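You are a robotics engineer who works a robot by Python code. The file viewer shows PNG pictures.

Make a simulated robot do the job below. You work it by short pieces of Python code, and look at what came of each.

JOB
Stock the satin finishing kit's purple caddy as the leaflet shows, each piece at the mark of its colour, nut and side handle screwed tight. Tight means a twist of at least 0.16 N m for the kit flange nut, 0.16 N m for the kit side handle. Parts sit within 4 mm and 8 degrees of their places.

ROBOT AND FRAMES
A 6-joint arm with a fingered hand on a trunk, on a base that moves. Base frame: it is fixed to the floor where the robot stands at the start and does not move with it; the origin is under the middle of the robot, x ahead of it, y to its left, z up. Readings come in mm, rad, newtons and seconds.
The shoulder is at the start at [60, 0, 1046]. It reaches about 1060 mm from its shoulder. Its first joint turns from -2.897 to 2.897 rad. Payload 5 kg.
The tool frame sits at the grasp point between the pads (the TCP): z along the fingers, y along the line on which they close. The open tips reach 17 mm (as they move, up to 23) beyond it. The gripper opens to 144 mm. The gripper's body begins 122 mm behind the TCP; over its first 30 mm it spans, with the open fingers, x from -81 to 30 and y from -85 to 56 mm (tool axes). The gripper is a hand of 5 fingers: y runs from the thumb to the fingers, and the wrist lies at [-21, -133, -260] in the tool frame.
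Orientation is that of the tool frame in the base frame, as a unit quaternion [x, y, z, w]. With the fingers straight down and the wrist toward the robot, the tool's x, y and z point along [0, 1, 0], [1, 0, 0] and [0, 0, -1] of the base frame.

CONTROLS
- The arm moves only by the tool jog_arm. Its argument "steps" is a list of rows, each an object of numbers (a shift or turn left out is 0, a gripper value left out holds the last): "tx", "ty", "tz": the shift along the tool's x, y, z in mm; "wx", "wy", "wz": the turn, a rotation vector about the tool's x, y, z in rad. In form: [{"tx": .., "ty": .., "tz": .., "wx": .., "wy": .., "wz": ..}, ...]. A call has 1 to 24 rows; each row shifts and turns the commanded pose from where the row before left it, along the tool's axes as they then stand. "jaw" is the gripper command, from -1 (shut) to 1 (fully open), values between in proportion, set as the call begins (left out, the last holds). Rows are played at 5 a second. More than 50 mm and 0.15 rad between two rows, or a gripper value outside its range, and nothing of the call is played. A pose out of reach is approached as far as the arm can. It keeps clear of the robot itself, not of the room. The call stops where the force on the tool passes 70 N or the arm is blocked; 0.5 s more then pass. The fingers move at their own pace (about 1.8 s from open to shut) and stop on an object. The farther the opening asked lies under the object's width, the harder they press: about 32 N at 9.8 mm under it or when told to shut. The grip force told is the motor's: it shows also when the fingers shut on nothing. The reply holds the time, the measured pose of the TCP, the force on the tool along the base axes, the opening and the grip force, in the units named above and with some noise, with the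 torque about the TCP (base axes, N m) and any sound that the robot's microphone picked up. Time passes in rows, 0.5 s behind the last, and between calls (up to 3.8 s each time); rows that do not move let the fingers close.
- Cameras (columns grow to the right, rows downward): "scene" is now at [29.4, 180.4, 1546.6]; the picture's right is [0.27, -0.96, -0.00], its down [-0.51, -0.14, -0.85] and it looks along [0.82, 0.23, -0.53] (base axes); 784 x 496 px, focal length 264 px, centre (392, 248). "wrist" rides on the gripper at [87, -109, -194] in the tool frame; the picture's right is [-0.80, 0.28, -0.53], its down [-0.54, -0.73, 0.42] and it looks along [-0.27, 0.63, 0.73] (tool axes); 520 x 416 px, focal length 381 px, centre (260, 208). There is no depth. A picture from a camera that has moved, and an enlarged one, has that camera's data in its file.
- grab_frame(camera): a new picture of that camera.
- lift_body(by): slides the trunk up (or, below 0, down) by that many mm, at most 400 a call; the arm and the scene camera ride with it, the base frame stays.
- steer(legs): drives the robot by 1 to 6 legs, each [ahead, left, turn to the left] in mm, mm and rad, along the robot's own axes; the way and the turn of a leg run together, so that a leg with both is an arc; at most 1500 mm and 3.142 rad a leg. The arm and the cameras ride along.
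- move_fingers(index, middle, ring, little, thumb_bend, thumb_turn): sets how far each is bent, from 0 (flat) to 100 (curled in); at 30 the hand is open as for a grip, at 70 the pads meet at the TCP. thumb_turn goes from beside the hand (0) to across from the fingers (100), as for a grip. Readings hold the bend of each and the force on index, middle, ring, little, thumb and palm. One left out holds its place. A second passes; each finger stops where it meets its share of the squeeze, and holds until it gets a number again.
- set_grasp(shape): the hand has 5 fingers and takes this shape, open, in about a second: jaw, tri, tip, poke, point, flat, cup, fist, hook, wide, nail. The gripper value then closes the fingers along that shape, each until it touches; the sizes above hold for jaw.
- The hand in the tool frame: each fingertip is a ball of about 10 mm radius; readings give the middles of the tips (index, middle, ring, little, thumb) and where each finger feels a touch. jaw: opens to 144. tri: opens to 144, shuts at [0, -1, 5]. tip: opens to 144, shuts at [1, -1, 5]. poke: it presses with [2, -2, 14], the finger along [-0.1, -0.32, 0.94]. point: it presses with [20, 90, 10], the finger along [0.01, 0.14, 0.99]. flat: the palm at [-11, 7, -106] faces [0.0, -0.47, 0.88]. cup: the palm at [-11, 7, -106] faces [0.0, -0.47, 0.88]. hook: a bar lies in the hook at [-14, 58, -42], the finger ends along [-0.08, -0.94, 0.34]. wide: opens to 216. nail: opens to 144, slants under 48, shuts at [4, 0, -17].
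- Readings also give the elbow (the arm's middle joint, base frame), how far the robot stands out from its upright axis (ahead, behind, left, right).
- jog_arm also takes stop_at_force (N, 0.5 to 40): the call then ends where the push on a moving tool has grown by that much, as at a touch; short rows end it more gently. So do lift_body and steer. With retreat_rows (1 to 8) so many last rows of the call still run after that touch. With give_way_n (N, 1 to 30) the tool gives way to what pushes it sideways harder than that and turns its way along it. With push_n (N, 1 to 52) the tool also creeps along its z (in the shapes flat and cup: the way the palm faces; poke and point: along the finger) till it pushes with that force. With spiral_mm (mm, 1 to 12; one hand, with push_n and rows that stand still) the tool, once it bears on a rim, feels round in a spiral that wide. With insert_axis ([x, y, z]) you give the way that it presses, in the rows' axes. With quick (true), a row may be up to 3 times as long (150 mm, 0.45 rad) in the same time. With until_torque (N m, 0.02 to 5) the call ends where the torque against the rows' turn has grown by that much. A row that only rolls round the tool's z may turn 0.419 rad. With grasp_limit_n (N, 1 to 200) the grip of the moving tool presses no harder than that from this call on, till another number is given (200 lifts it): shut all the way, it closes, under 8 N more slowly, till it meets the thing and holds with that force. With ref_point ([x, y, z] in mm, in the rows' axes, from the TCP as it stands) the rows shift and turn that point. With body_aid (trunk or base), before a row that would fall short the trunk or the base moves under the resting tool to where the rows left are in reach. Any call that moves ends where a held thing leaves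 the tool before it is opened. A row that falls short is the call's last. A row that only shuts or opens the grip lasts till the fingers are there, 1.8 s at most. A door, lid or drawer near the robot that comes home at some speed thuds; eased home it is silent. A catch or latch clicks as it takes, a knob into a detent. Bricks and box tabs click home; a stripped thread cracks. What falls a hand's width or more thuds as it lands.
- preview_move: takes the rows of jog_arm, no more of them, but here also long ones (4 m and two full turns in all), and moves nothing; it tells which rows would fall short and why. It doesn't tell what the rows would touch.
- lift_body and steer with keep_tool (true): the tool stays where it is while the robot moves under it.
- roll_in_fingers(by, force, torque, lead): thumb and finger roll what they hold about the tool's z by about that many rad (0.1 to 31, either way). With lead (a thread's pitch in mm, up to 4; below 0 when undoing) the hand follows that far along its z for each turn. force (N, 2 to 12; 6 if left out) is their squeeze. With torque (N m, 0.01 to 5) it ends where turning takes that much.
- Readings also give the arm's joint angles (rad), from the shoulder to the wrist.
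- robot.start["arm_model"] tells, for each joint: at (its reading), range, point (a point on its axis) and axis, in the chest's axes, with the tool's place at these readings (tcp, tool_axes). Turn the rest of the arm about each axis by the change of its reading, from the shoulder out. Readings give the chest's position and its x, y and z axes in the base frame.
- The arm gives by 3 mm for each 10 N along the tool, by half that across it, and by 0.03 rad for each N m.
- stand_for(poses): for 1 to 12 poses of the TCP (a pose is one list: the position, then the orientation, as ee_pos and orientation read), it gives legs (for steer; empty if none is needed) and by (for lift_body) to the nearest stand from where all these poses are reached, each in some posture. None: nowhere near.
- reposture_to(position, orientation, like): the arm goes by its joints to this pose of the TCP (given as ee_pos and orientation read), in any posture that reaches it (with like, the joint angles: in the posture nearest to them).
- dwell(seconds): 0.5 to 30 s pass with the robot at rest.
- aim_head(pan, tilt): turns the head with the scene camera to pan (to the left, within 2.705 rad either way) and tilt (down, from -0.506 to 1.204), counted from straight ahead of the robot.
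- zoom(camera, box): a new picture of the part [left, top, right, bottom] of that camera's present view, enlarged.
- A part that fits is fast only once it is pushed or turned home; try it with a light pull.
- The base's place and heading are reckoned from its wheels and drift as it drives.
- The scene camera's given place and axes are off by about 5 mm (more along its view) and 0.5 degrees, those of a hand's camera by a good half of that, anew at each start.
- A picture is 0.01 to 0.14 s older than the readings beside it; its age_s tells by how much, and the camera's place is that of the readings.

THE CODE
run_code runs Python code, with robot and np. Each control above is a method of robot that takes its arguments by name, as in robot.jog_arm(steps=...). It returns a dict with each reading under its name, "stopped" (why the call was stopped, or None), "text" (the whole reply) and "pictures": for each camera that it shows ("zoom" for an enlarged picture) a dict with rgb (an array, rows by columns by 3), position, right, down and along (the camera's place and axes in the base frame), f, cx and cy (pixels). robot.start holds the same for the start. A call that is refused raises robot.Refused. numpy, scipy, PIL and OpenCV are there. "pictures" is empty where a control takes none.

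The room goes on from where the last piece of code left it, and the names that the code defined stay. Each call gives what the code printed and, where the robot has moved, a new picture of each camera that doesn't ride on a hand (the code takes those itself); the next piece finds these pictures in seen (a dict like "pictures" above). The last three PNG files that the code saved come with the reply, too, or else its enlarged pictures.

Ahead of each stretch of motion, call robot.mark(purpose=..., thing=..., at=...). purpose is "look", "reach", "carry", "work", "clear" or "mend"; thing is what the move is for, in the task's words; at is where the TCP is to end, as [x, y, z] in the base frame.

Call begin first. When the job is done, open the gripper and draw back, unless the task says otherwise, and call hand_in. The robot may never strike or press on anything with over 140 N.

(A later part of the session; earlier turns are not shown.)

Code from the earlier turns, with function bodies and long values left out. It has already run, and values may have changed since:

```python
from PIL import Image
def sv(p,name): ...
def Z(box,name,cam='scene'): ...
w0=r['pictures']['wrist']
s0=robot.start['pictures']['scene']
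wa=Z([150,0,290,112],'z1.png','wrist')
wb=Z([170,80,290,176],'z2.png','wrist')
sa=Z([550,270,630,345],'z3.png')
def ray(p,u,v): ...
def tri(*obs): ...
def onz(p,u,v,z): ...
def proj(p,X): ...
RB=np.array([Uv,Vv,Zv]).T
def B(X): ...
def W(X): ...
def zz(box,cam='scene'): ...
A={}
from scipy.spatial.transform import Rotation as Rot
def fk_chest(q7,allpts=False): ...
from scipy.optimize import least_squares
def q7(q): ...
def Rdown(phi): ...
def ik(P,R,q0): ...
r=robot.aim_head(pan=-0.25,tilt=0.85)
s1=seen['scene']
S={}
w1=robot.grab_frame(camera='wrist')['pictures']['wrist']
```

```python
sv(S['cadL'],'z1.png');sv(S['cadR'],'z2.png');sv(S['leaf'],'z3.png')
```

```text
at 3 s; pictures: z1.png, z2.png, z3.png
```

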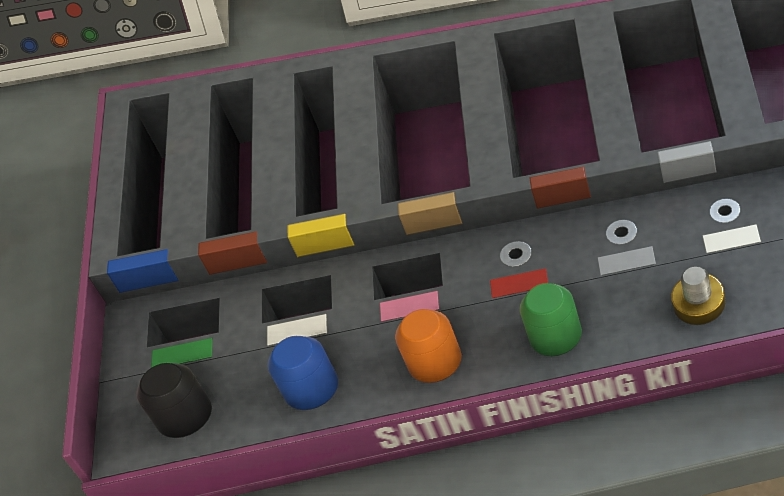

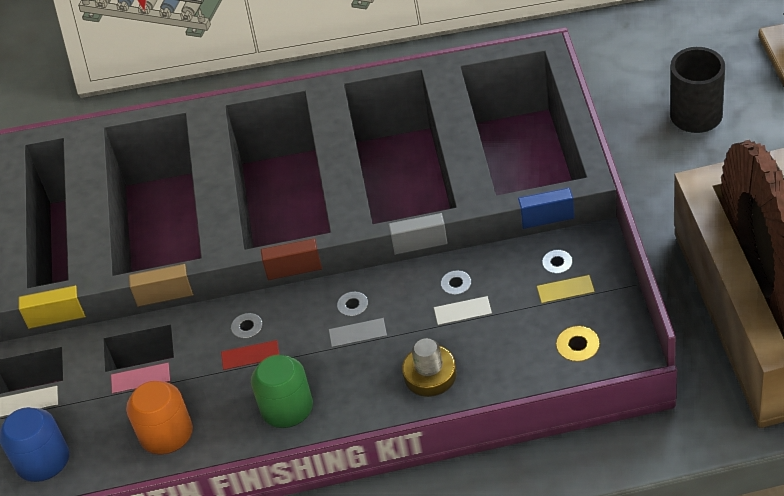

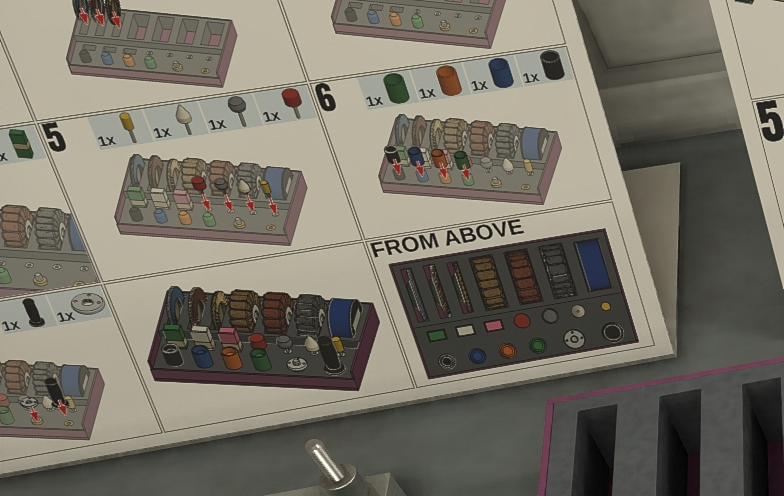

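```python
OBS=[]  # (pic, name, u, v, sigma)
SHOT={}
def shotkey(p): return tuple(np.round(p['position'],1))+tuple(np.round(p['along'],4))
def reg(p,cam,stand): SHOT[shotkey(p)]=(cam,stand)
reg(s0,'s',0);reg(w0,'w',0);reg(s1,'s',1);reg(w1,'w',1)
def ob(p,d,s=1.3):
    for n,(u,v) in d.items(): OBS.append((p,n,u,v,s))
ob(A['cadL'],dict(s1BL=(77,96),s1BR=(109,94),s2BL=(145,91),s2BR=(179,88),s3BL=(215,87),s3BR=(247,85),s4BL=(281,80),s4BR=(349,75),s4FR=(378,195),s5BL=(384,72),s5BR=(451,67),s5FR=(490,184),s6BL=(486,64),s6BR=(553,59),s6FR=(601,175),s7BL=(589,59),s7BR=(660,53),s7FR=(717,162),
 hR=(413.5,260),hG=(507,252),hW=(599.5,243),hY=(690.5,235),hH=(721,308.5),b1BL=(96,274),b1BR=(156,269),b1FR=(157,299),b1FL=(96,304),b2BL=(192,266),b2BR=(252,261),b2FR=(255,290),b2FL=(194,295),b3BL=(288,258),b3BR=(347,253),b3FR=(352,281),b3FL=(291,287),
 cadBL=(50,86),cadBR=(680,37),pegK=(131,323),pegB=(242,313),pegO=(352,303),pegG=(461,293),stud=(591,291),s1FL=(78,221),s3FR=(262,203),s2FR=(187,211)))
ob(S['cadL'],dict(s1BL=(130,100),s1BR=(169,94),s2BL=(211,86),s2BR=(252,79),s3BL=(294,74),s3BR=(333,67),s4BL=(374,57),s4BR=(455,42),s4FR=(470,186),s5BL=(495,35),s5BR=(575,20),s5FR=(599,161),
 b1BL=(148,312),b1BR=(220,298),b1FR=(218,332),b1FL=(147,346),b2BL=(262,289),b2BR=(331,275),b2FR=(331,308),b2FL=(263,322),b3BL=(373,267),b3BR=(441,253),b3FR=(442,286),b3FL=(375,300),cadBL=(100,89),
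 pegK=(160,379),pegB=(296,351),pegO=(424,324),pegG=(548,297),s1FL=(117,256),s3FR=(337,210),s2FR=(251,229)))
ob(S['cadR'],dict(s6BL=(345,85),s6BR=(422,71),s6FR=(455,208),s7BL=(462,67),s7BR=(545,52),s7FR=(586,178),hR=(246.5,325),hG=(352.5,303),hW=(456,282),hY=(557,261),hH=(578,343),cadBR=(567,30),stud=(425,347)))
ob(S['wg'],dict(cadBR=(87,72),slK=(200,263),leafR=(459,277),lfo1=(296,52),lfo2=(467,176)))
ob(A['small'],dict(nut=(184,294),slK=(81,329),ptWtip=(375,218),handTop=(303,180),leafR=(98,268),lfo2=(73,212),blkFR=(616,282),blkBL=(208,271),blkFL=(243,315),plBL=(120,313),ptYtop=(510,215),ptRtop=(436,232),ptGc=(572,229),slO=(190,112),ptYst=(491,270),ptGst=(558,263)))
ob(S['small'],dict(nut=(189,338),slK=(70,389),ptWtip=(389,235),handTop=(304,203),leafR=(114,311),lfo2=(82,250),blkFR=(646,277),blkBL=(223,307),blkFL=(252,359),plBL=(131,360),ptYtop=(537,217),ptRtop=(459,242),ptGc=(604,225),slO=(231,113),ptYst=(520,277),ptGst=(592,263)))
ob(S['we'],dict(nut=(180,207),ptWtip=(480,305),handTop=(386,164),blkBL=(274,222),blkFL=(222,292),plBL=(131,180)) if 0 else dict(nut=(180,207),ptWtip=(480,305),handTop=(386,164),blkBL=(274,222),blkFL=(222,292)))
ob(S['wf'],dict(ptYtop=(295,298),ptRtop=(190,246),ptYst=(244,349),ptGst=(331,404)))
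ob(wa,dict(blkFR=(364,204),ptYst=(252,122),ptGst=(328,158),ptYtop=(287,59),ptGc=(351,120),ptRtop=(195,32)))
ob(wb,dict(rkFRt=(359,209),rkFRb=(302,268),benchFR=(361,353),rYFL=(140,103),rYFR=(187,117),rGFL=(232,138),rGFR=(324,170),rRollFR=(91,84)))
ob(sa,dict(rkFRt=(543,282),rkFRb=(499,349),benchFR=(611,400),rYFL=(332,281),rYFR=(369,275),rGFL=(411,274),rGFR=(489,263)))
ob(S['wd'],dict(rkFRt=(320,378),rYFL=(85,211),rYFR=(138,237),rGFL=(189,268),rGFR=(295,321),rRollFR=(31,183)))
ob(S['wh'],dict(benchFR=(387,352),rkFRb=(353,206)))
ob(S['wb'],dict(rBFL=(83,187),rBFR=(151,220),rTFL=(218,252),rTFR=(351,318),rRollFL=(416,339),rRFR=(14,153)))
ob(A['w1'],dict(rBrFL=(34,141),rBrFR=(104,165),rRFL=(167,186),rRFR=(294,229),rBFL=(350,250),rBFR=(403,268),rTFL=(455,286)))
ob(A['w2'],dict(rTFL=(83,286),rTFR=(188,322),rRollFL=(235,333),rRollFR=(337,368)))
ob(A['rack'],dict(rBrFL=(120,353),rBrFR=(159,347),rRFL=(194,343),rRFR=(273,333),rBFL=(309,328),rBFR=(345,323),rTFL=(384,318),rTFR=(457,308),rRollFL=(491,299),rRollFR=(572,287),rkFLt=(104,378),rkFLb=(88,441),rBrBL=(29,212)))
ob(S['rack'],dict(rBrFL=(128,399),rBrFR=(170,389),rRFL=(209,379),rRFR=(292,357),rBFL=(331,347),rBFR=(368,337),rTFL=(407,328),rTFR=(484,308),rRollFL=(519,294),rRollFR=(602,272),rYFL=(639,263),rYFR=(672,255),rGFL=(710,250),rkFLt=(107,430),rkFLb=(104,486),rBrBL=(55,245),rkBLt=(17,232)))
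ob(A['cadR'],dict(rkBLt=(526,198)))
def level(n):
    if n[0]=='s' and n[1].isdigit(): return 'foam'
    if n in('hR','hG','hW','hY','hH') or (n[0]=='b' and n[1].isdigit()): return 'deck'
    if n.startswith('peg'): return 'peg'
    if n in('rkFRb','rkFLb','benchFR','leafR'): return 'bench'
    if n[0]=='r': return 'rack'
    if n.startswith('blk') or n in('ptYst','ptGst'): return 'blk'
    if n in('cadBL','cadBR'): return 'cadtop'
CAL={'s':np.zeros(6),'w':np.zeros(6),'st':np.zeros(3),'shot':{}}
def campose(p,cal=None,cam=None):
    cal=cal or CAL;k=shotkey(p);c_,st=SHOT.get(k,(cam or 'w',1))
    R=np.array([p['right'],p['down'],p['along']]).T;t=np.array(p['position'],float)
    u_,_,v_=np.linalg.svd(R);R=u_@v_
    e=cal[c_]+cal['shot'].get(k,0)
    t=t+R@e[:3];R=R@Rot.from_rotvec(e[3:]).as_matrix()
    if st==0:
        Rz=Rot.from_rotvec([0,0,cal['st'][2]]).as_matrix();t=Rz@t+np.r_[cal['st'][:2],0];R=Rz@R
    return RB.T@R,RB.T@t
PT={}
def BA(verbose=True):
    global PT
    names=sorted({o[1] for o in OBS});ks=list({shotkey(o[0]):o[0] for o in OBS}.items())
    lv=sorted({level(n) for n in names}-{None})
    X0=[]
    for n in names:
        os_=[(o[0],o[2],o[3]) for o in OBS if o[1]==n]
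        X0.append(PT[n] if n in PT else B(tri(*os_)[0]) if len({shotkey(o[0]) for o in os_})>1 else B(onz(*os_[0],910)))
    X0=np.array(X0);ni={n:i for i,n in enumerate(names)};ki={k:i for i,(k,_) in enumerate(ks)}
    oi=np.array([ni[o[1]] for o in OBS]);ok=np.array([ki[shotkey(o[0])] for o in OBS])
    uv=np.array([[(o[2]-o[0]['cx'])/o[0]['f'],(o[3]-o[0]['cy'])/o[0]['f']] for o in OBS]);wt=np.array([o[0]['f']/o[4] for o in OBS])
    li=[(ni[n],lv.index(level(n))) for n in names if level(n)];li=np.array(li)
    L0=[np.mean([X0[i,2] for i,j in li if j==jj]) for jj in range(len(lv))]
    sc=np.r_[[4,4,6,.008,.008,.008],[2.5,2.5,3.5,.005,.005,.005],[10,10,.02],np.tile([.7,.7,.7,.0012,.0012,.0012],len(ks))]
    def unpack(x):
        y=x[:len(sc)]*sc
        return {'s':y[:6],'w':y[6:12],'st':y[12:15],'shot':{k:y[15+6*i:21+6*i] for i,(k,_) in enumerate(ks)}},x[len(sc):len(sc)+len(lv)],x[len(sc)+len(lv):].reshape(-1,3)
    cache={}
    def res(x):
        cal,L,X=unpack(x);key=x[:len(sc)].tobytes()
        if key not in cache:
            if len(cache)>3: cache.clear()
            ps=[campose(p,cal) for k,p in ks];cache[key]=(np.array([a for a,b in ps]),np.array([b for a,b in ps]))
        Rs,ts=cache[key]
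        d=np.einsum('nji,nj->ni',Rs[ok],X[oi]-ts[ok])
        return np.r_[((d[:,:2]/d[:,2:]-uv)*wt[:,None]).ravel(),(X[li[:,0],2]-L[li[:,1]])/.3,x[:len(sc)]]
    s=least_squares(res,np.r_[np.zeros(len(sc)),L0,X0.ravel()],loss='soft_l1',f_scale=2,max_nfev=40)
    cal,L,X=unpack(s.x);CAL.update(cal);PT.update({n:X[ni[n]] for n in names})
    e=res(s.x)[:2*len(OBS)].reshape(-1,2)
    cov=np.linalg.pinv(s.jac.T@s.jac);sd=np.sqrt(np.diag(cov))
    print('rms',np.sqrt((e**2).mean()).round(2),'levels',{l:round(v,1) for l,v in zip(lv,L)},'sd',sd[len(sc):len(sc)+len(lv)].round(1))
    print('s',cal['s'].round(4),'\nw',cal['w'].round(4),'sd',(sd[6:12]*sc[6:12]).round(4),'\nst',cal['st'].round(4))
    for o,ee in zip(OBS,e):
        if np.abs(ee).max()>2.5: print('  out',o[1],o[2:4],ee.round(1))
    return dict(zip(names,sd[len(sc)+len(lv):].reshape(-1,3)))
np.set_printoptions(suppress=True,linewidth=160)
SD=BA()
for n in PT: print(n,PT[n].round(1),SD[n].round(1))
```

```text
rms 0.5 levels {'bench': np.float64(848.8), 'blk': np.float64(880.2), 'cadtop': np.float64(902.9), 'deck': np.float64(882.3), 'foam': np.float64(903.8), 'peg': np.float64(910.2), 'rack': np.float64(899.0)} sd [5.9 5.8 5.7 5.7 5.6 5.7 5.5]
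s [-1.4587 -2.6605  3.4998 -0.0056 -0.0048  0.0006] 
w [-0.1152  0.4921 -0.5567 -0.0048 -0.0002  0.0001] sd [2.3495 2.064  3.2773 0.0031 0.0029 0.0029] 
st [-4.28    0.1692  0.0035]
  out slK (70, 389) [0.4 2.8]
b1BL [729.6 194.5 882.3] [5.1 4.4 5.7]
b1BR [729.4 160.5 882.3] [5.1 4.1 5.7]
b1FL [708.2 194.2 882.3] [5.  4.3 5.7]
b1FR [707.9 160.9 882.3] [4.9 4.1 5.7]
b2BL [729.5 140.2 882.3] [5.1 4.  5.7]
b2BR [729.4 106.5 882.3] [5.1 3.8 5.7]
b2FL [708.5 140.  882.3] [4.9 4.  5.7]
b2FR [708.2 106.9 882.3] [4.9 3.8 5.7]
b3BL [729.2  85.9 882.3] [5.  3.7 5.7]
b3BR [729.3  52.1 882.3] [5.  3.5 5.7]
b3FL [707.9  86.1 882.3] [4.9 3.7 5.7]
b3FR [708.1  52.7 882.3] [4.9 3.5 5.7]
benchFR [ 597.1 -663.2  848.8] [4.1 4.5 5.9]
blkBL [ 898.2 -374.   880.1] [6.2 3.3 5.8]
blkFL [ 849.3 -375.2  880. ] [5.8 3.2 5.8]
blkFR [ 855.1 -641.3  880.2] [6.1 4.8 5.8]
cadBL [872.1 219.4 902.9] [6.2 4.7 5.7]
cadBR [ 873.1 -188.1  903. ] [5.9 3.  5.7]
hG [719.6 -38.6 882.3] [4.9 3.1 5.7]
hH [ 665.  -144.9  882.3] [4.4 2.7 5.7]
hR [719.5  15.5 882.3] [4.9 3.3 5.7]
hW [719.9 -92.7 882.3] [4.9 2.9 5.7]
hY [ 720.1 -146.5  882.3] [4.9 2.8 5.7]
handTop [ 872.6 -404.4  970.8] [5.8 3.2 5.1]
leafR [ 947.9 -319.7  848.9] [6.7 3.3 5.9]
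lfo1 [2558.2  455.3 -589.2] [ 6.9 10.4  7.1]
lfo2 [ 965.1 -302.2  888.2] [6.7 3.2 5.8]
nut [ 871.4 -342.5  884.1] [5.9 3.1 5.8]
pegB [666.2 116.6 910.2] [4.7 3.8 5.7]
pegG [666.8   0.3 910.2] [4.6 3.1 5.7]
pegK [666.1 175.9 910.3] [4.8 4.2 5.7]
pegO [666.4  58.4 910.2] [4.7 3.5 5.7]
plBL [ 895.4 -314.7  851.6] [7.8 3.9 7.5]
ptGc [ 876.7 -614.2  911.1] [6.5 4.8 5.8]
ptGst [ 878.3 -615.7  880.2] [6.2 4.6 5.8]
ptRtop [ 877.  -514.9  916.1] [6.1 3.9 5.6]
ptWtip [ 874.1 -464.2  935.2] [6.  3.5 5.4]
ptYst [ 876.8 -565.5  880.2] [6.1 4.2 5.8]
ptYtop [ 877.8 -565.   925.8] [6.2 4.2 5.6]
rBFL [ 633.5 -350.3  899. ] [4.  2.7 5.5]
rBFR [ 634.6 -371.2  899. ] [4.1 2.7 5.5]
rBrBL [ 735.8 -236.3  899.1] [4.8 2.7 5.5]
rBrFL [ 628.4 -241.1  899.1] [4.  2.5 5.5]
rBrFR [ 629.5 -263.4  899.1] [4.  2.5 5.5]
rGFL [ 644.1 -571.1  899. ] [4.3 3.8 5.5]
rGFR [ 646.2 -615.7  899. ] [4.4 4.1 5.5]
rRFL [ 630.6 -284.2  899. ] [4.  2.5 5.5]
rRFR [ 632.7 -329.3  899. ] [4.  2.6 5.5]
rRollFL [ 641.4 -458.4  899.2] [4.2 3.1 5.5]
rRollFR [ 643.8 -507.7  899.1] [4.2 3.4 5.5]
rTFL [ 635.4 -392.6  899.1] [4.1 2.8 5.5]
rTFR [ 637.5 -437.1  899. ] [4.1 3.  5.5]
rYFL [ 644.3 -528.9  899. ] [4.2 3.5 5.5]
rYFR [ 645.5 -549.7  899.1] [4.3 3.7 5.5]
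rkBLt [ 750.2 -218.4  899. ] [4.9 2.7 5.5]
rkFLb [ 614.2 -227.6  848.8] [4.  2.5 5.9]
rkFLt [ 613.6 -225.7  899. ] [3.9 2.5 5.5]
rkFRb [ 633.8 -634.   848.8] [4.3 4.3 5.9]
rkFRt [ 631.7 -632.6  899. ] [4.3 4.2 5.5]
s1BL [858.8 202.8 903.8] [6.1 4.6 5.6]
s1BR [858.2 182.8 903.8] [6.1 4.5 5.6]
s1FL [750.6 202.7 903.8] [5.2 4.4 5.6]
s2BL [858.4 160.9 903.8] [6.1 4.3 5.6]
s2BR [858.4 139.6 903.8] [6.1 4.2 5.6]
s2FR [751.3 139.9 903.7] [5.2 4.  5.6]
s3BL [856.5 117.4 903.8] [6.  4.1 5.6]
s3BR [856.4  96.9 903.8] [6.  3.9 5.6]
s3FR [752.7  97.6 903.7] [5.2 3.8 5.6]
s4BL [858.5  75.1 903.8] [6.  3.8 5.6]
s4BR [858.7  31.5 903.7] [6.  3.6 5.6]
s4FR [751.3  31.2 903.8] [5.1 3.4 5.6]
s5BL [858.7   9.4 903.8] [6.  3.5 5.6]
s5BR [859.  -34.4 903.7] [6.  3.3 5.6]
s5FR [751.7 -34.5 903.8] [5.1 3.1 5.6]
s6BL [858.9 -56.6 903.8] [6.  3.2 5.6]
s6BR [ 858.9 -100.3  903.8] [5.9 3.1 5.6]
s6FR [ 751.7 -100.2  903.8] [5.1 2.9 5.6]
s7BL [ 856.3 -123.   903.8] [5.9 3.  5.6]
s7BR [ 856.7 -170.7  903.7] [5.9 3.  5.6]
s7FR [ 754.7 -171.3  903.8] [5.1 2.8 5.6]
slK [ 838.7 -257.7  889.2] [5.6 2.9 5.7]
slO [1086.9 -446.9  886.2] [10.7  5.7  7.9]
stud [664.3 -69.5 906.2] [5.  2.9 6.2]
at 3 s; pictures: none, as the robot has not moved
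```

```python
OBS[:]=[o for o in OBS if o[1]!='lfo1'];PT.pop('lfo1',None)
for n in ['nut','slK','leafR','rTFL','rRollFL','ptYst','benchFR','hY','cadBR']:
    os_=[o for o in OBS if o[1]==n]
    for i in range(len(os_)):
        for j in range(i+1,len(os_)):
            x,e=tri(os_[i][0:1]+os_[i][2:4],os_[j][0:1]+os_[j][2:4])
            print(n,SHOT[shotkey(os_[i][0])],SHOT[shotkey(os_[j][0])],B(x),e)
```

```text
nut ('s', 0) ('s', 1) [ 841.1 -335.   915.6] [0.3, 0.3]
nut ('s', 0) ('w', 1) [ 857.2 -345.1  903. ] [0.6, 0.6]
nut ('s', 1) ('w', 1) [ 862.5 -343.9  896.5] [1.0, 1.0]
slK ('w', 1) ('s', 0) [ 827.8 -262.5  905.1] [0.1, 0.1]
slK ('w', 1) ('s', 1) [ 831.3 -260.8  901.1] [0.3, 0.3]
slK ('s', 0) ('s', 1) [ 817.5 -256.4  914.5] [0.2, 0.2]
leafR ('w', 1) ('s', 0) [ 929.8 -322.9  871.4] [0.7, 0.7]
leafR ('w', 1) ('s', 1) [ 936.4 -321.3  863.2] [1.7, 1.7]
leafR ('s', 0) ('s', 1) [ 908.9 -311.8  886.4] [0.8, 0.8]
rTFL ('w', 1) ('w', 0) [ 633.9 -393.5  908.9] [0.9, 0.9]
rTFL ('w', 1) ('w', 0) [ 634.  -393.5  908.6] [0.8, 0.8]
rTFL ('w', 1) ('s', 0) [ 629.2 -394.5  914.3] [2.9, 2.9]
rTFL ('w', 1) ('s', 1) [ 631.8 -393.8  908.4] [2.7, 2.7]
rTFL ('w', 0) ('w', 0) [ 164.2 -331.  1368.5] [0.0, 0.0]
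rTFL ('w', 0) ('s', 0) [ 624.6 -393.1  916.6] [0.6, 0.6]
rTFL ('w', 0) ('s', 1) [ 626.8 -392.8  913.4] [1.6, 1.6]
rTFL ('w', 0) ('s', 0) [ 624.4 -392.8  916.8] [0.6, 0.6]
rTFL ('w', 0) ('s', 1) [ 626.5 -392.6  913.7] [1.5, 1.5]
rTFL ('s', 0) ('s', 1) [ 616.7 -385.2  925.2] [0.0, 0.0]
rRollFL ('w', 1) ('w', 0) [ 639.7 -457.9  909.2] [1.1, 1.1]
rRollFL ('w', 1) ('s', 0) [ 633.9 -457.9  916.2] [3.4, 3.4]
rRollFL ('w', 1) ('s', 1) [ 636.9 -458.   910.1] [3.0, 3.0]
rRollFL ('w', 0) ('s', 0) [ 628.5 -456.1  918.8] [0.6, 0.6]
rRollFL ('w', 0) ('s', 1) [ 631.2 -456.5  915.3] [1.3, 1.3]
rRollFL ('s', 0) ('s', 1) [ 621.1 -447.6  927.1] [0.3, 0.3]
ptYst ('s', 0) ('s', 1) [ 842.7 -547.2  914.7] [0.2, 0.2]
ptYst ('s', 0) ('w', 1) [ 855.6 -557.9  905.5] [1.6, 1.6]
ptYst ('s', 0) ('w', 0) [ 856.2 -560.2  902.8] [0.1, 0.1]
ptYst ('s', 1) ('w', 1) [ 860.6 -559.3  900.2] [1.4, 1.4]
ptYst ('s', 1) ('w', 0) [ 862.2 -561.9  897.8] [0.8, 0.8]
ptYst ('w', 1) ('w', 0) [ 863.4 -561.   898.3] [1.5, 1.5]
benchFR ('w', 0) ('s', 0) [ 581.6 -650.2  874.3] [1.1, 1.1]
benchFR ('w', 0) ('w', 1) [ 597.3 -660.3  857.5] [1.2, 1.2]
benchFR ('s', 0) ('w', 1) [ 591.3 -658.1  864.9] [4.8, 4.8]
hY ('s', 0) ('s', 1) [ 701.8 -148.   906.3] [0.7, 0.7]
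cadBR ('s', 0) ('s', 1) [ 843.7 -187.2  931.7] [0.8, 0.8]
cadBR ('s', 0) ('w', 1) [ 861.7 -194.7  918.7] [0.6, 0.6]
cadBR ('s', 1) ('w', 1) [ 866.4 -191.6  912.1] [1.5, 1.5]
at 3 s; pictures: none, as the robot has not moved
```

```python
h=Z([510,70,700,200],'z1.png')
h2=Z([200,80,520,416],'z2.png','wrist')
```

```text
at 3 s; pictures: z1.png, z2.png
```

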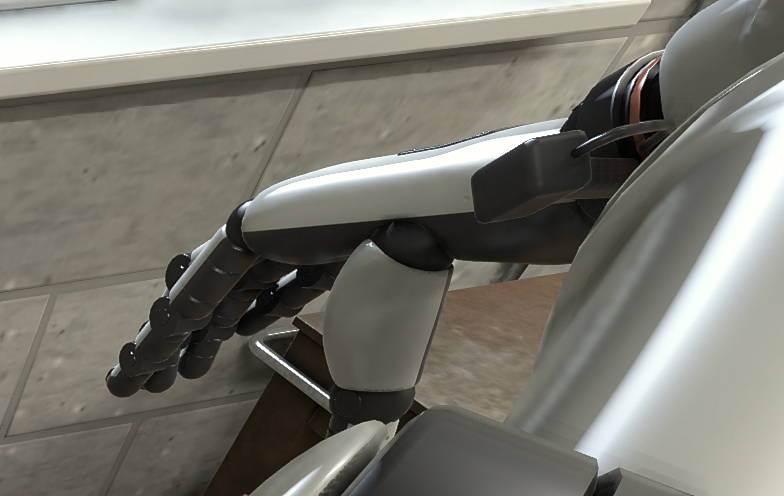

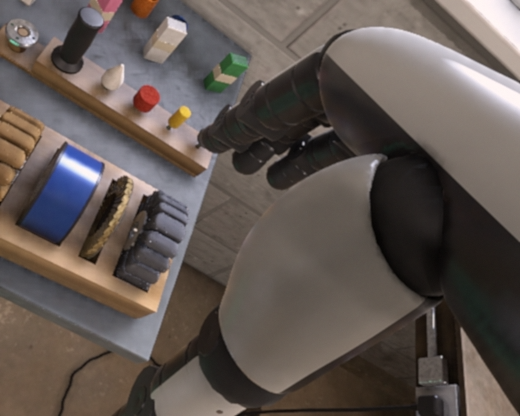

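```python
from scipy.spatial.transform import Slerp
from scipy.interpolate import CubicSpline, PchipInterpolator
import cv2
LAST=r; LOG=[]
def meas(r):
    return RB.T@np.array(r['ee_pos'],float), RB.T@Rot.from_quat(r['orientation']).as_matrix()
def measfk(r):
    p,R=fk_chest(r['joint angles']);C=np.array(r['chest axes']).T
    return RB.T@(np.array(r['chest position'])+C@p),RB.T@C@R
def Rt(phi,tx=0,ty=0): return Rdown(np.radians(phi))@Rot.from_rotvec(np.radians([tx,ty,0])).as_matrix()
CMD=[RB.T@np.array([716.8,-272.2,1173.9]),meas(r)[1]]
def jawv(w): return float(np.clip(w/72-1,-1,1))
def phi_of(R): return np.degrees(np.arctan2(R[1,1],R[0,1]))
def rows_from(poses,start=None):
    P0,R0=start or CMD;rows=[]
    for P,R in poses:
        t=R0.T@(P-P0);w=Rot.from_matrix(R0.T@R).as_rotvec()
        rows.append(dict(tx=float(t[0]),ty=float(t[1]),tz=float(t[2]),wx=float(w[0]),wy=float(w[1]),wz=float(w[2])));P0,R0=P,R
    return rows
def path(wps,vmax=46,wmax=0.14,blend=35,vend=None,vstart=None,acc=14):
    # polyline through wps with rounded corners, sampled into rows with eased ends
    Ps=[CMD[0]]+[np.array(w[0],float) for w in wps];Rs=[CMD[1]]
    for w in wps: Rs.append(w[1] if w[1] is not None else Rs[-1])
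    L=[max(np.linalg.norm(Ps[i+1]-Ps[i]),Rot.from_matrix(Rs[i].T@Rs[i+1]).magnitude()*vmax/wmax,1e-3) for i in range(len(wps))]
    s=np.r_[0,np.cumsum(L)];N=600;ss=np.linspace(0,s[-1],N);Ps=np.array(Ps)
    P=np.array([np.interp(ss,s,Ps[:,k]) for k in range(3)]).T;Q=Slerp(s,Rot.from_matrix(Rs))(ss).as_quat()
    for i in range(1,N):
        if Q[i]@Q[i-1]<0:Q[i]*=-1
    k=int(min(blend/s[-1]*N/2,N/4))
    if k>0 and len(wps)>1:
        def sm(X):
            Y=np.vstack([2*X[0]-X[k:0:-1],X,2*X[-1]-X[-2:-k-2:-1]]);return np.array([np.convolve(Y[:,j],np.ones(2*k+1)/(2*k+1),'valid') for j in range(X.shape[1])]).T
        P=sm(P);Q=sm(Q)
    Rr=Rot.from_quat(Q);d=np.maximum(np.linalg.norm(np.diff(P,axis=0),axis=1),(Rr[:-1].inv()*Rr[1:]).magnitude()*vmax/wmax);a=np.r_[0,np.cumsum(d)]
    v0=vstart or 10;v1=vend or 8
    v=np.minimum(vmax,np.minimum(np.sqrt(v0**2+2*acc*a),np.sqrt(v1**2+2*acc*(a[-1]-a))))
    T=np.r_[0,np.cumsum(d/((v[1:]+v[:-1])/2))];n=max(1,int(np.ceil(T[-1])))
    idx=np.interp(np.linspace(0,T[-1],n+1)[1:],T+np.arange(N)*1e-9,np.arange(N))
    sl=Slerp(np.arange(N),Rr);out=[(np.array([np.interp(i,np.arange(N),P[:,k]) for k in range(3)]),sl(min(i,N-1)).as_matrix()) for i in idx]
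    out[-1]=(Ps[-1],Rs[-1]);return out
def show(r,full=False):
    P,R=meas(r);e=Rot.from_matrix(CMD[1].T@R).as_rotvec()
    print('t',r['t'],'P',P.round(1),'dP',(P-CMD[0]).round(1),'phi %.1f'%phi_of(R),'dR',e.round(3),'F',B(r['force']),'M',(RB.T@r['moment']).round(2),'w',r['grip_width'],'ff',r['finger forces'],'stop',r['stopped'])
    ex=[l for l in r['text'].split('\n') if l.split(':')[0] not in robot.start]
    if ex: print('  ',ex)
    if full: print('  tips',r['fingertips'],'bend',r['bend'],'q',r['joint angles'],'trunk',r['trunk travel left (down, up)'])
def play(poses,full=False,**kw):
    global LAST
    nch=int(np.ceil(len(poses)/24));per=int(np.ceil(len(poses)/nch))
    for i in range(0,len(poses),per):
        ch=poses[i:i+per];r=robot.jog_arm(steps=rows_from(ch),**kw);CMD[:]=ch[-1];LAST=r;LOG.append((r,CMD[0].copy(),CMD[1].copy()));show(r,full)
        if r['stopped'] or 'push_n' in kw or 'give_way_n' in kw: CMD[:]=meas(r)
        if r['stopped']: break
    return r
def go(*wps,w=None,full=False,pk={},**kw):
    if w is not None: kw['jaw']=jawv(w)
    return play(path(list(wps),**pk),full,**kw)
def mark(purpose,thing,P): robot.mark(purpose=purpose,thing=thing,at=W(P).round(1).tolist())
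def wpic(name=None):
    p=robot.grab_frame(camera='wrist')['pictures']['wrist'];reg(p,'w',1)
    if name: sv(p,name)
    return p
def pj(p,X,cam='w'):
    R,t=campose(p,cam=cam);d=R.T@(np.array(X,float)-t);return np.array([p['cx']+p['f']*d[0]/d[2],p['cy']+p['f']*d[1]/d[2]])
def rayc(p,u,v,cam='w'):
    R,t=campose(p,cam=cam);d=R@np.array([(u-p['cx'])/p['f'],(v-p['cy'])/p['f'],1]);return t,d/np.linalg.norm(d)
def atz(p,u,v,z,cam='w'):
    o,d=rayc(p,u,v,cam);return (o+d*(z-o[2])/d[2]).round(1)
print(CMD[0],phi_of(CMD[1]))
mark('reach','brown flap disc',[682,-250,945])
r=go(([682,-252,1060],Rt(-87.5)),w=22,full=True)
w2=wpic('z1.png')
```

```text
[ 556.7840127  -527.14954538 1173.9       ] -0.6240794242885026
t 4.9 P [ 601.6 -426.4 1135.8] dP [ -80.4 -174.4   75.8] phi -31.6 dR [-0.002 -0.    -0.976] F [-0.7  0.2  0.7] M [-0.01 -0.03 -0.01] w 45.0 ff [0.0, 0.1, 0.1, 0.0, 0.0, 0.0] stop None
   ["out of reach, approached as far as the arm can: row 6 (row 6: the arm would meet the robot's body; short by 29.0 mm and 0.14 rad)", "joints allow a turn about the tool's z of: [2.443, -1.92]"]
  tips [[8.0, 29.5, 5.5], [-16.4, 29.8, 5.2], [-38.5, 30.3, -0.3], [-59.6, 38.3, -16.6], [0.2, -34.5, 4.2]] bend [59.0, 59.0, 59.0, 57.0, 53.0, 100.0] q [0.632, -0.417, 0.0, 2.058, -0.199, 1.0, -0.384] trunk [-455.0, 135.0]
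at 5 s; pictures: scene, z1.png
```

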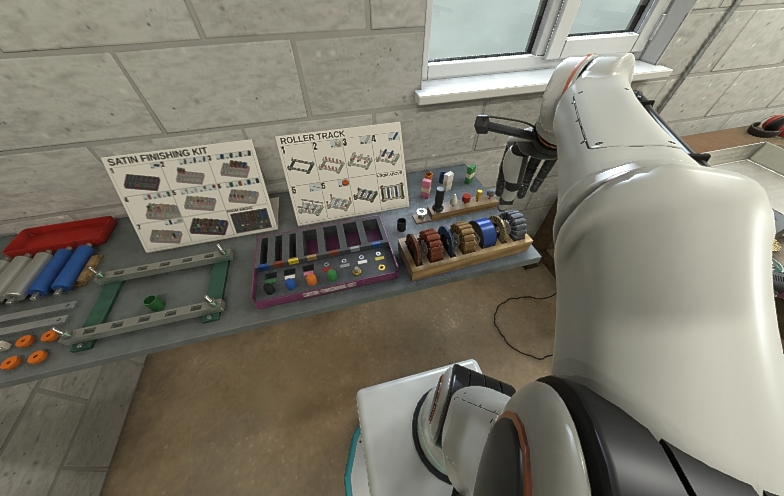

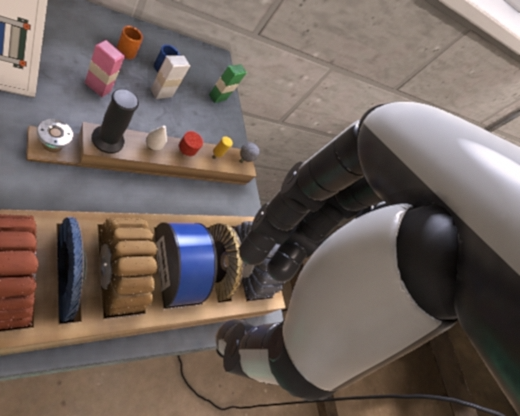

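```python
CMD[:]=meas(r);print(meas(r)[0],measfk(r)[0])
ps=path([([682,-252,1060],Rt(-87.5))])
pv=robot.preview_move(steps=rows_from(ps));print(pv['text']);print(pv.keys())
ps=path([([690,-380,1100],Rt(-55)),([682,-252,1060],Rt(-87.5))])
pv=robot.preview_move(steps=rows_from(ps));print(pv['text'])
T2={}
for n,box in dict(a=[0,80,140,192],b=[130,90,270,202],c=[0,210,150,330],d=[120,210,270,330]).items(): T2[n]=zz(box,'wrist')
def mosaic(ps,name,cols=2):
    ims=[p['rgb'] if isinstance(p,dict) else p for p in ps]
    while len(ims)%cols: ims.append(np.zeros_like(ims[0]))
    Image.fromarray(np.vstack([np.hstack(ims[i:i+cols]) for i in range(0,len(ims),cols)])).save(name)
sv(T2['a'],'z1.png');sv(T2['b'],'z2.png');sv(T2['c'],'z3.png')
```

```text
[ 601.60402172 -426.44221302 1135.8       ] [ 601.13475242 -426.24792954 1134.73096822]
would fall short: row 1, 2, 3, 4, 5, 6, 7, 8, 9, 10 (row 1: the arm would meet the robot's body; short by 10.0 mm and 0.052 rad; another posture of the arm reaches the last pose; with body_aid the robot looks for a place from which the rows are in reach)
fingertips at the last pose, as now bent (base frame): [[743.0, 16.0, 1053.0], [722.0, 4.0, 1053.0], [701.0, -6.0, 1058.0], [683.0, -18.0, 1076.0], [717.0, 53.0, 1054.0]]
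dict_keys(['stopped', 'text', 'would fall short', 'fingertips at the last pose, as now bent (base frame)', 'pictures'])
every row is in reach
fingertips at the last pose, as now bent (base frame): [[742.0, 16.0, 1054.0], [722.0, 4.0, 1054.0], [701.0, -7.0, 1059.0], [682.0, -19.0, 1076.0], [717.0, 52.0, 1055.0]]
at 5 s; pictures: scene, z1.png, z2.png, z3.png
```

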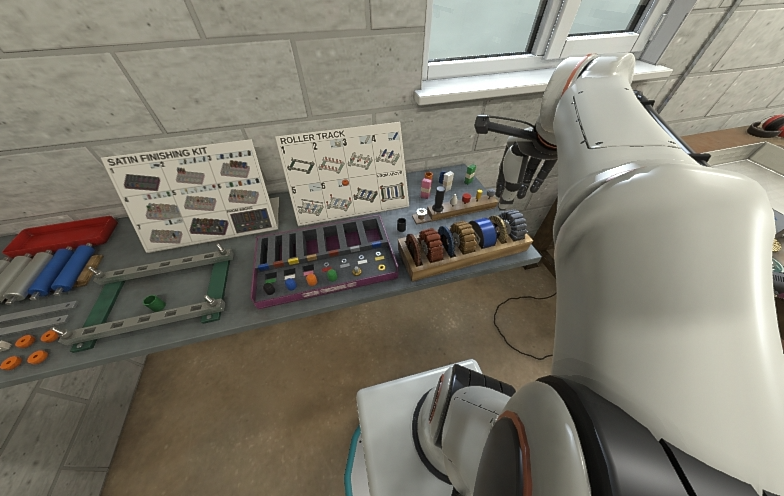

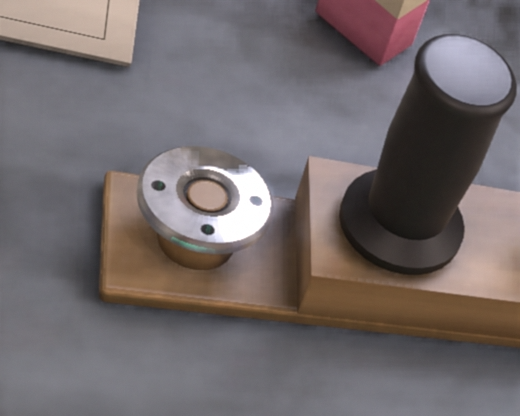

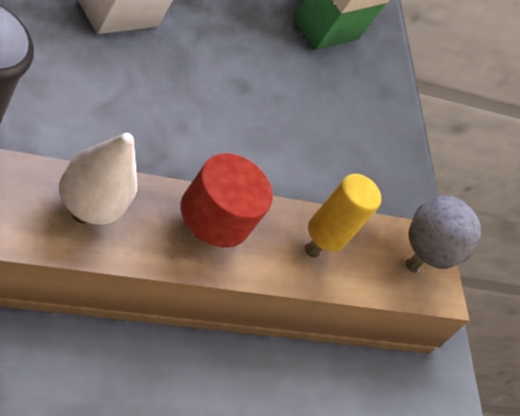

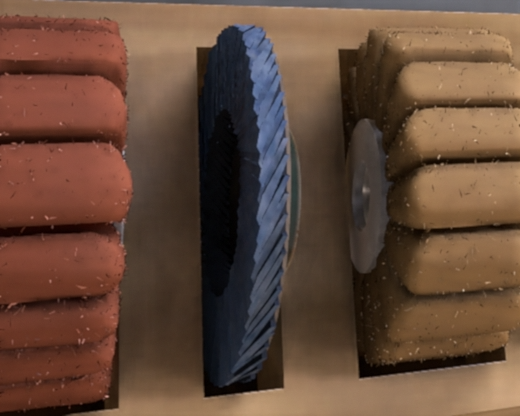

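```python
ob(T2['a'],dict(nut=(208,195),handTop=(464,72),blkBL=(309,156),blkFL=(310,276),leafR=(132,64),nh1=(158.5,185),nh2=(208,229),nh3=(256,201)))
ob(S['we'],dict(nh1=(149,185),nh2=(163,226),nh3=(212,226)))
ob(T2['b'],dict(ptWtip=(128,136),ptRtop=(238,186),ptYtop=(361,193),ptGc=(444.5,231.5),ptYst=(311,252),ptGst=(412,266),blkFR=(469,320)))
ob(T2['c'],dict(rRFR=(119,408),rBFL=(204,397),rBFR=(284,388),rTFL=(359,378),rTFR=(507,360),rBBL=(196,47),rTBL=(338,49)))
OBS[:]=[o for o in OBS if o[1] not in('rBBL','rTBL')]
SD=BA()
for n,box in dict(e=[70,10,210,122],f=[140,20,280,132]).items(): T2[n]=zz(box,'wrist')
sv(T2['d'],'z1.png');sv(T2['e'],'z2.png');sv(T2['f'],'z3.png')
print(atz(T2['c'],196,47,PT['rBFL'][2]),atz(T2['c'],338,49,PT['rBFL'][2]),PT['rBFL'],PT['rBFR'],PT['rTFL'])
```

```text
rms 0.52 levels {'bench': np.float64(848.7), 'blk': np.float64(880.1), 'cadtop': np.float64(902.8), 'deck': np.float64(882.0), 'foam': np.float64(903.4), 'peg': np.float64(909.8), 'rack': np.float64(898.8)} sd [3.8 3.8 3.8 3.7 3.7 3.8 3.5]
s [-2.3001 -2.1468  4.3722 -0.0062 -0.0066 -0.001 ] 
w [-0.9279 -0.7891  0.1251 -0.0034 -0.0026 -0.0017] sd [1.9263 1.7303 2.3689 0.0024 0.0022 0.0026] 
st [-4.864  -0.2736  0.0034]
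  out slK (70, 389) [0.3 2.8]
[ 741.4 -342.3  898.8] [ 743.4 -384.2  898.8] [ 633.51814531 -347.86724564  898.75925029] [ 634.52539189 -368.7438932   898.78649158] [ 635.54159501 -389.96009268  898.82458023]
at 5 s; pictures: z1.png, z2.png, z3.png
```

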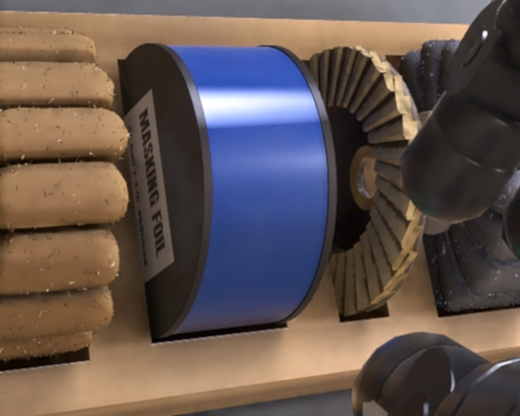

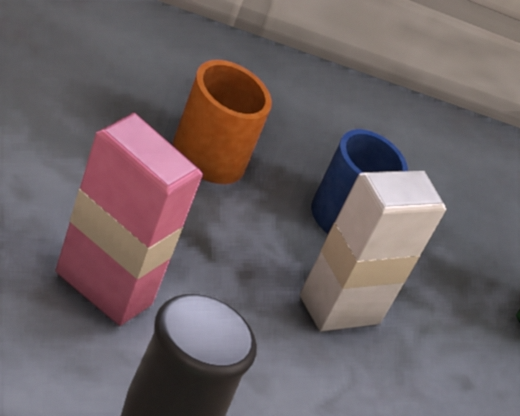

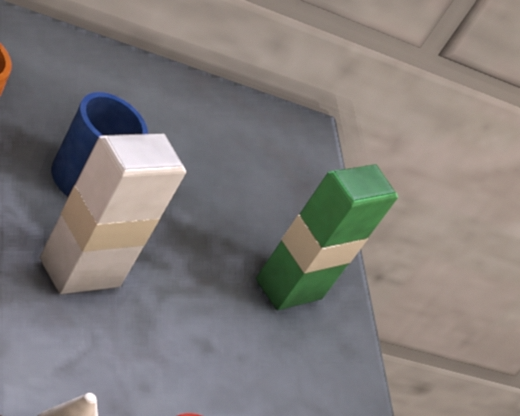

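```python
def check(poses,start=None):
    rows=rows_from(poses,start)
    if len(rows)>24:
        k=int(np.ceil(len(poses)/24));sub=poses[k-1::k]
        if len(poses)%k: sub=sub+[poses[-1]]
        rows=rows_from(sub,start)
    t=robot.preview_move(steps=rows)['text'].split('\n')[0];return t
def play(poses,full=False,nocheck=False,**kw):
    global LAST
    if not nocheck:
        t=check(poses)
        if 'every row' not in t: raise RuntimeError(t)
    nch=int(np.ceil(len(poses)/24));per=int(np.ceil(len(poses)/nch))
    for i in range(0,len(poses),per):
        ch=poses[i:i+per];r=robot.jog_arm(steps=rows_from(ch),**kw);CMD[:]=ch[-1];LAST=r;LOG.append((r,CMD[0].copy(),CMD[1].copy()));show(r,full)
        bad=r['stopped'] or 'out of reach' in r['text']
        if bad or 'push_n' in kw or 'give_way_n' in kw: CMD[:]=meas(r)
        if bad: break
    return r
def show(r,full=False):
    P,R=meas(r);e=Rot.from_matrix(CMD[1].T@R).as_rotvec()
    print('t',r['t'],'P',P.round(1),'dP',(P-CMD[0]).round(1),'phi %.1f'%phi_of(R),'dR',e.round(3),'F',B(r['force']),'M',(RB.T@r['moment']).round(2),'w',r['grip_width'],'ff',r['finger forces'],'stop',r['stopped'])
    ex=[l for l in r['text'].split('\n') if l.split(':')[0] not in robot.start and not l.startswith('joints allow')]
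    if ex: print('  ',ex)
    if full: print('  tips',r['fingertips'],'bend',r['bend'],'q',r['joint angles'],'trunk',r['trunk travel left (down, up)'])
r=go(([690,-380,1090],Rt(-55)),([682,-250,1015],Rt(-87.5)),w=22,full=True,pk=dict(blend=80))
w3=wpic('z1.png')
```

```text
t 8.3 P [ 683.6 -250.6 1012.6] dP [ 1.6 -0.6 -2.4] phi -87.7 dR [0.    0.    0.003] F [ 0.2 -0.4 -0.3] M [-0.03  0.    0.  ] w 21.0 ff [0.0, 0.0, 0.0, 0.0, 0.0, 0.0] stop None
  tips [[8.0, 22.0, 6.3], [-16.5, 20.5, 6.6], [-39.5, 22.0, 0.1], [-61.3, 24.5, -16.4], [0.2, -21.7, 3.9]] bend [63.0, 63.0, 64.0, 64.0, 64.0, 100.0] q [-0.183, -0.007, 0.0, 1.984, -1.129, 1.578, 1.457] trunk [-455.0, 135.0]
at 8 s; pictures: scene, z1.png
```

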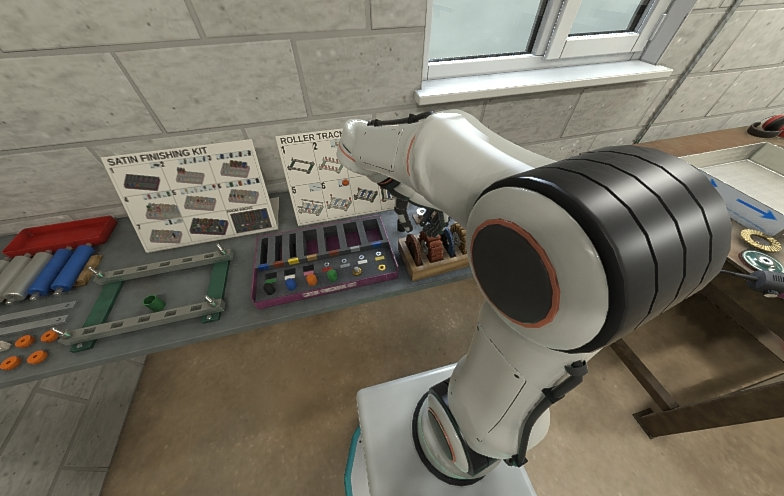

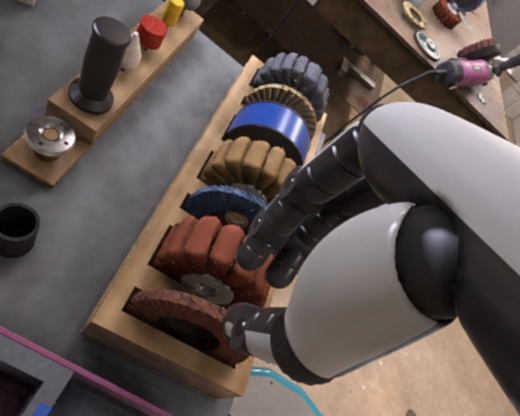

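```python
T3={}
for n,box in dict(a=[0,70,150,190],b=[70,250,220,370],c=[0,180,100,260],d=[170,220,320,400]).items(): T3[n]=zz(box,'wrist')
s3=zz([365,190,475,285])
sv(T3['a'],'z1.png');sv(T3['b'],'z2.png');sv(s3,'z3.png')
print(s3['position'],s3['along'],meas(r)[0],measfk(r)[0])
```

```text
[ 199.3   22.8 1520.9] [ 0.6524  0.0886 -0.7527] [ 683.62737312 -250.56333474 1012.6       ] [ 684.34815988 -249.10981287 1013.64505305]
at 8 s; pictures: z1.png, z2.png, z3.png
```

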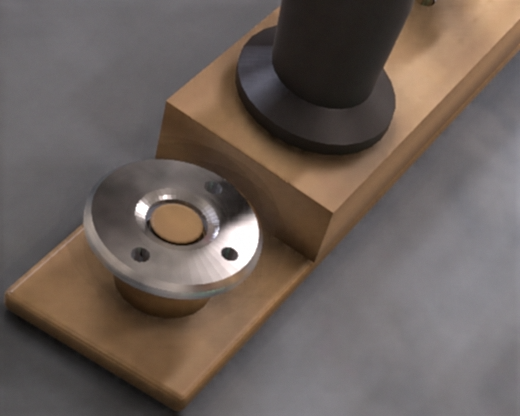

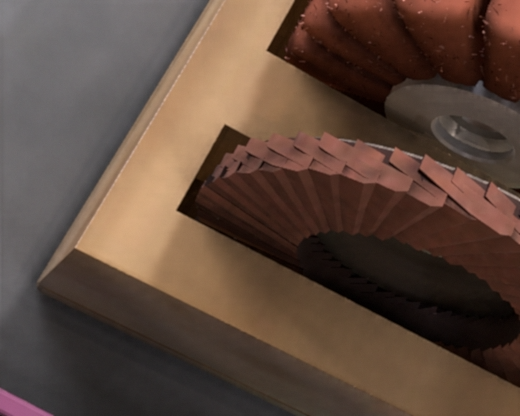

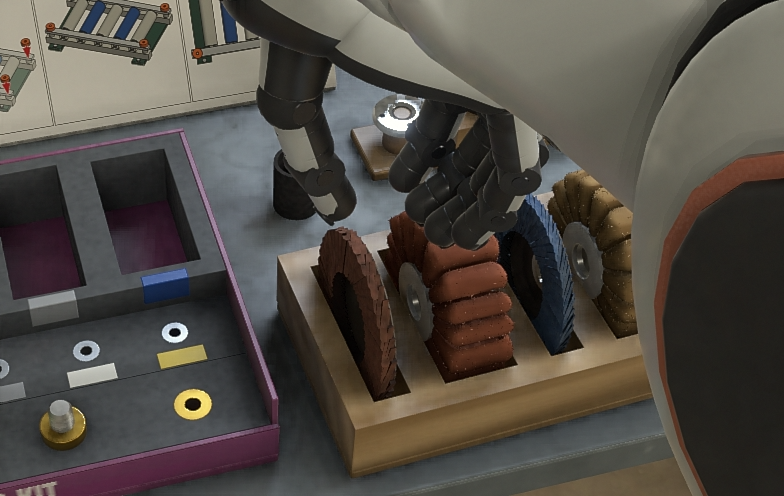

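```python
ob(T3['a'],dict(nut=(176,222),blkBL=(166,101),blkFL=(332,214),nh1=(140.5,255),nh2=(229.5,254),nh3=(215,189)),1.5)
ob(T3['b'],dict(rkBLt=(77,248),rBrBL=(176,210),rBrBR=(225,124),rRBL=(266,51)),1.5)
reg(s3,'s',1)
ob(s3,dict(rkBLt=(277,256),rBrBL=(311,266),rBrFL=(374,401),rBrFR=(411,392),rRFL=(446,383),rRFR=(518,363),rBFL=(552,355),rBFR=(584,347),rkFLt=(355,428),cadBR=(184,130),hY=(175,332),hH=(193,404),hW=(86.5,350),s7BL=(92,163),s7BR=(165,150),s7FR=(201,260),nut=(402,111)))
OBS[:]=[o for o in OBS if o[1] not in('rBrBR','rRBL')]
SD=BA()
for n in ['rBrBL','rBrFL','rBrFR','rkBLt','nut','hY','s1BL','s7FR']: print(n,PT[n].round(1),SD[n].round(1))
def overlay(p,pts,name,cam='w',rad=None,lines=(),sc=1):
    im=np.ascontiguousarray(p['rgb']).copy()
    if sc!=1: im=cv2.resize(im,None,fx=sc,fy=sc,interpolation=cv2.INTER_CUBIC)
    for X in pts:
        uv=pj(p,X,cam)*sc;c_=tuple(int(round(x*8)) for x in uv)
        cv2.circle(im,c_,12,(0,255,0),-1,cv2.LINE_AA,3)
        if rad:
            R,t=campose(p,cam=cam);cv2.circle(im,c_,int(8*sc*rad*p['f']/((X-t)@R[:,2])),(0,255,0),1,cv2.LINE_AA,3)
    for L in lines:
        uv=np.array([pj(p,X,cam)*sc for X in L]);cv2.polylines(im,[np.round(uv*8).astype(np.int32)],False,(0,255,255),1,cv2.LINE_AA,3)
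    if name: Image.fromarray(im).save(name)
    return im
def tips(r):
    P,R=meas(r);return [P+R@np.array(t) for t in r['fingertips']]
overlay(s3,tips(r),'z1.png','s',10);_=overlay(T3['d'],tips(r),'z2.png','w',10,sc=1.5)
```

```text
rms 0.52 levels {'bench': np.float64(849.4), 'blk': np.float64(881.6), 'cadtop': np.float64(903.5), 'deck': np.float64(882.5), 'foam': np.float64(903.9), 'peg': np.float64(910.3), 'rack': np.float64(899.1)} sd [3.3 3.3 3.4 3.3 3.3 3.5 3.1]
s [-2.6151 -1.3828  4.2464 -0.0056 -0.0064 -0.001 ] 
w [-1.0582 -0.5431 -0.3973 -0.003  -0.0035 -0.0023] sd [1.706  1.4835 2.0906 0.0023 0.002  0.0024] 
st [-4.7986 -0.5162  0.0034]
  out slK (70, 389) [0.3 2.9]
rBrBL [ 735.2 -232.9  899. ] [1.2 1.1 3.1]
rBrFL [ 627.4 -238.2  899.2] [1.2 1.1 3.1]
rBrFR [ 628.5 -260.5  899.2] [1.1 1.1 3.1]
rkBLt [ 748.8 -215.5  899.1] [1.2 1.1 3.1]
nut [ 869.8 -338.6  884.5] [1.1 1.  3.3]
hY [ 718.6 -143.7  882.5] [1.8 1.4 3.3]
s1BL [856.  205.  903.9] [2.7 2.1 3.4]
s7FR [ 753.  -168.3  903.9] [1.8 1.3 3.3]
at 8 s; pictures: z1.png, z2.png
```

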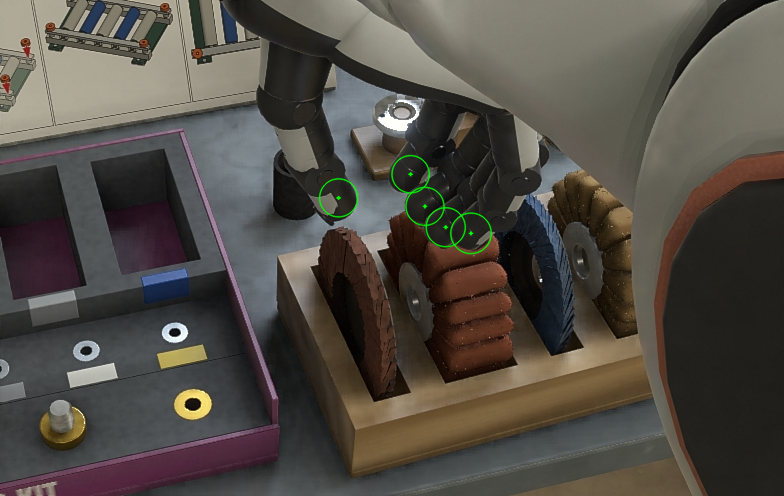

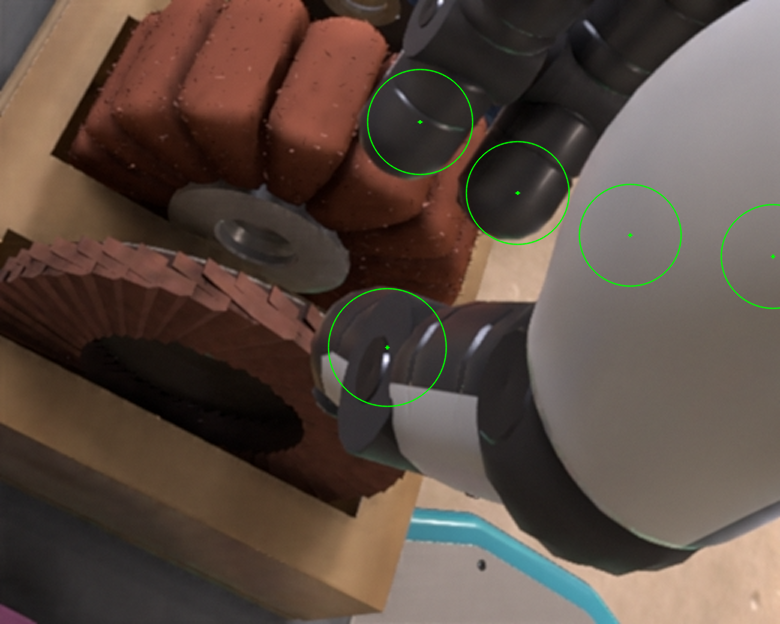

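```python
def intool(p,u,v,x,cam='w',r_=None,ax=0):
    P,R=meas(r_ or LAST);o,d=rayc(p,u,v,cam);o=R.T@(o-P);d=R.T@d;return (o+d*(x-o[ax])/d[ax]).round(1)
print('index DIP',intool(T3['d'],430/1.5,10/1.5,18),'PIP',intool(w3,290,176,19),'little DIP',intool(s3,520,182,-70,'s'))
print('thumb IP',intool(T3['d'],372/1.5,385/1.5,10),intool(s3,322,180,-10,'s'),'thumb MCP',intool(s3,290,108,-12,'s'))
# rack frame
rk=[PT[n] for n in ['rkFLt','rkFRt']];d=rk[1]-rk[0];RA=np.degrees(np.arctan2(d[0],-d[1]));print('rack angle',RA)
d=PT['s7BR']-PT['s1BL'];d2=PT['hY']-PT['hR'];d3=PT['cadBR']-PT['cadBL'];print('caddy angle',[np.degrees(np.arctan2(x[0],-x[1])) for x in (d,d2,d3)])
ru=np.array([np.cos(np.radians(RA)),np.sin(np.radians(RA)),0]);rv=np.array([-ru[1],ru[0],0])
RK={}
for n,k,Lh in [('brown','Br',54),('red','R',54),('blue','B',54),('tan','T',54),('roll','Roll',51),('yellow','Y',52),('grey','G',54)]:
    a_,b_=PT['r%sFL'%k],PT['r%sFR'%k];RK[n]=(a_+b_)/2+ru*Lh;print(n,RK[n].round(1),'width',np.linalg.norm(a_-b_).round(1))
def circ(C,ax,R,n=48):
    ax=np.array(ax,float)/np.linalg.norm(ax);e1=np.cross(ax,[0,0,1.]) if abs(ax[2])<.9 else np.cross(ax,[0,1.,0]);e1/=np.linalg.norm(e1);e2=np.cross(ax,e1)
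    return [np.array(C)+R*(np.cos(t)*e1+np.sin(t)*e2) for t in np.linspace(0,2*np.pi,n+1)]
L=[]
for n in ['brown','blue','yellow']:
    C=RK[n].copy();C[2]=905
    L+=[circ(C+rv*8,rv,51),circ(C+rv*1,rv,51)]
overlay(T3['b'],[],'z1.png',lines=L[:2],sc=1.5);overlay(T2['c'],[],'z2.png',lines=L[2:4],sc=1.5);_=overlay(S['rack'],[],'z3.png','s',lines=L)
```

```text
index DIP [18.  37.9 -3.8] PIP [ 19.   62.3 -32.6] little DIP [-70.   41.  -54.5]
thumb IP [ 10.  -37.7 -17.5] [-10.  -35.2 -22. ] thumb MCP [-12.  -54.  -76.2]
rack angle 2.7063691726883774
caddy angle [np.float64(-0.23022821275504146), np.float64(0.38007602412415586), np.float64(0.2606080168969072)]
brown [ 681.9 -246.8  899.2] width 22.3
red [ 684.6 -301.2  899.1] width 45.1
blue [ 687.2 -355.1  899.1] width 20.9
tan [ 689.8 -409.1  899.2] width 44.7
roll [ 693.1 -477.2  899.3] width 49.3
yellow [ 696.6 -533.3  899.1] width 20.7
grey [ 699.  -587.2  899.1] width 44.5
at 8 s; pictures: z1.png, z2.png, z3.png
```

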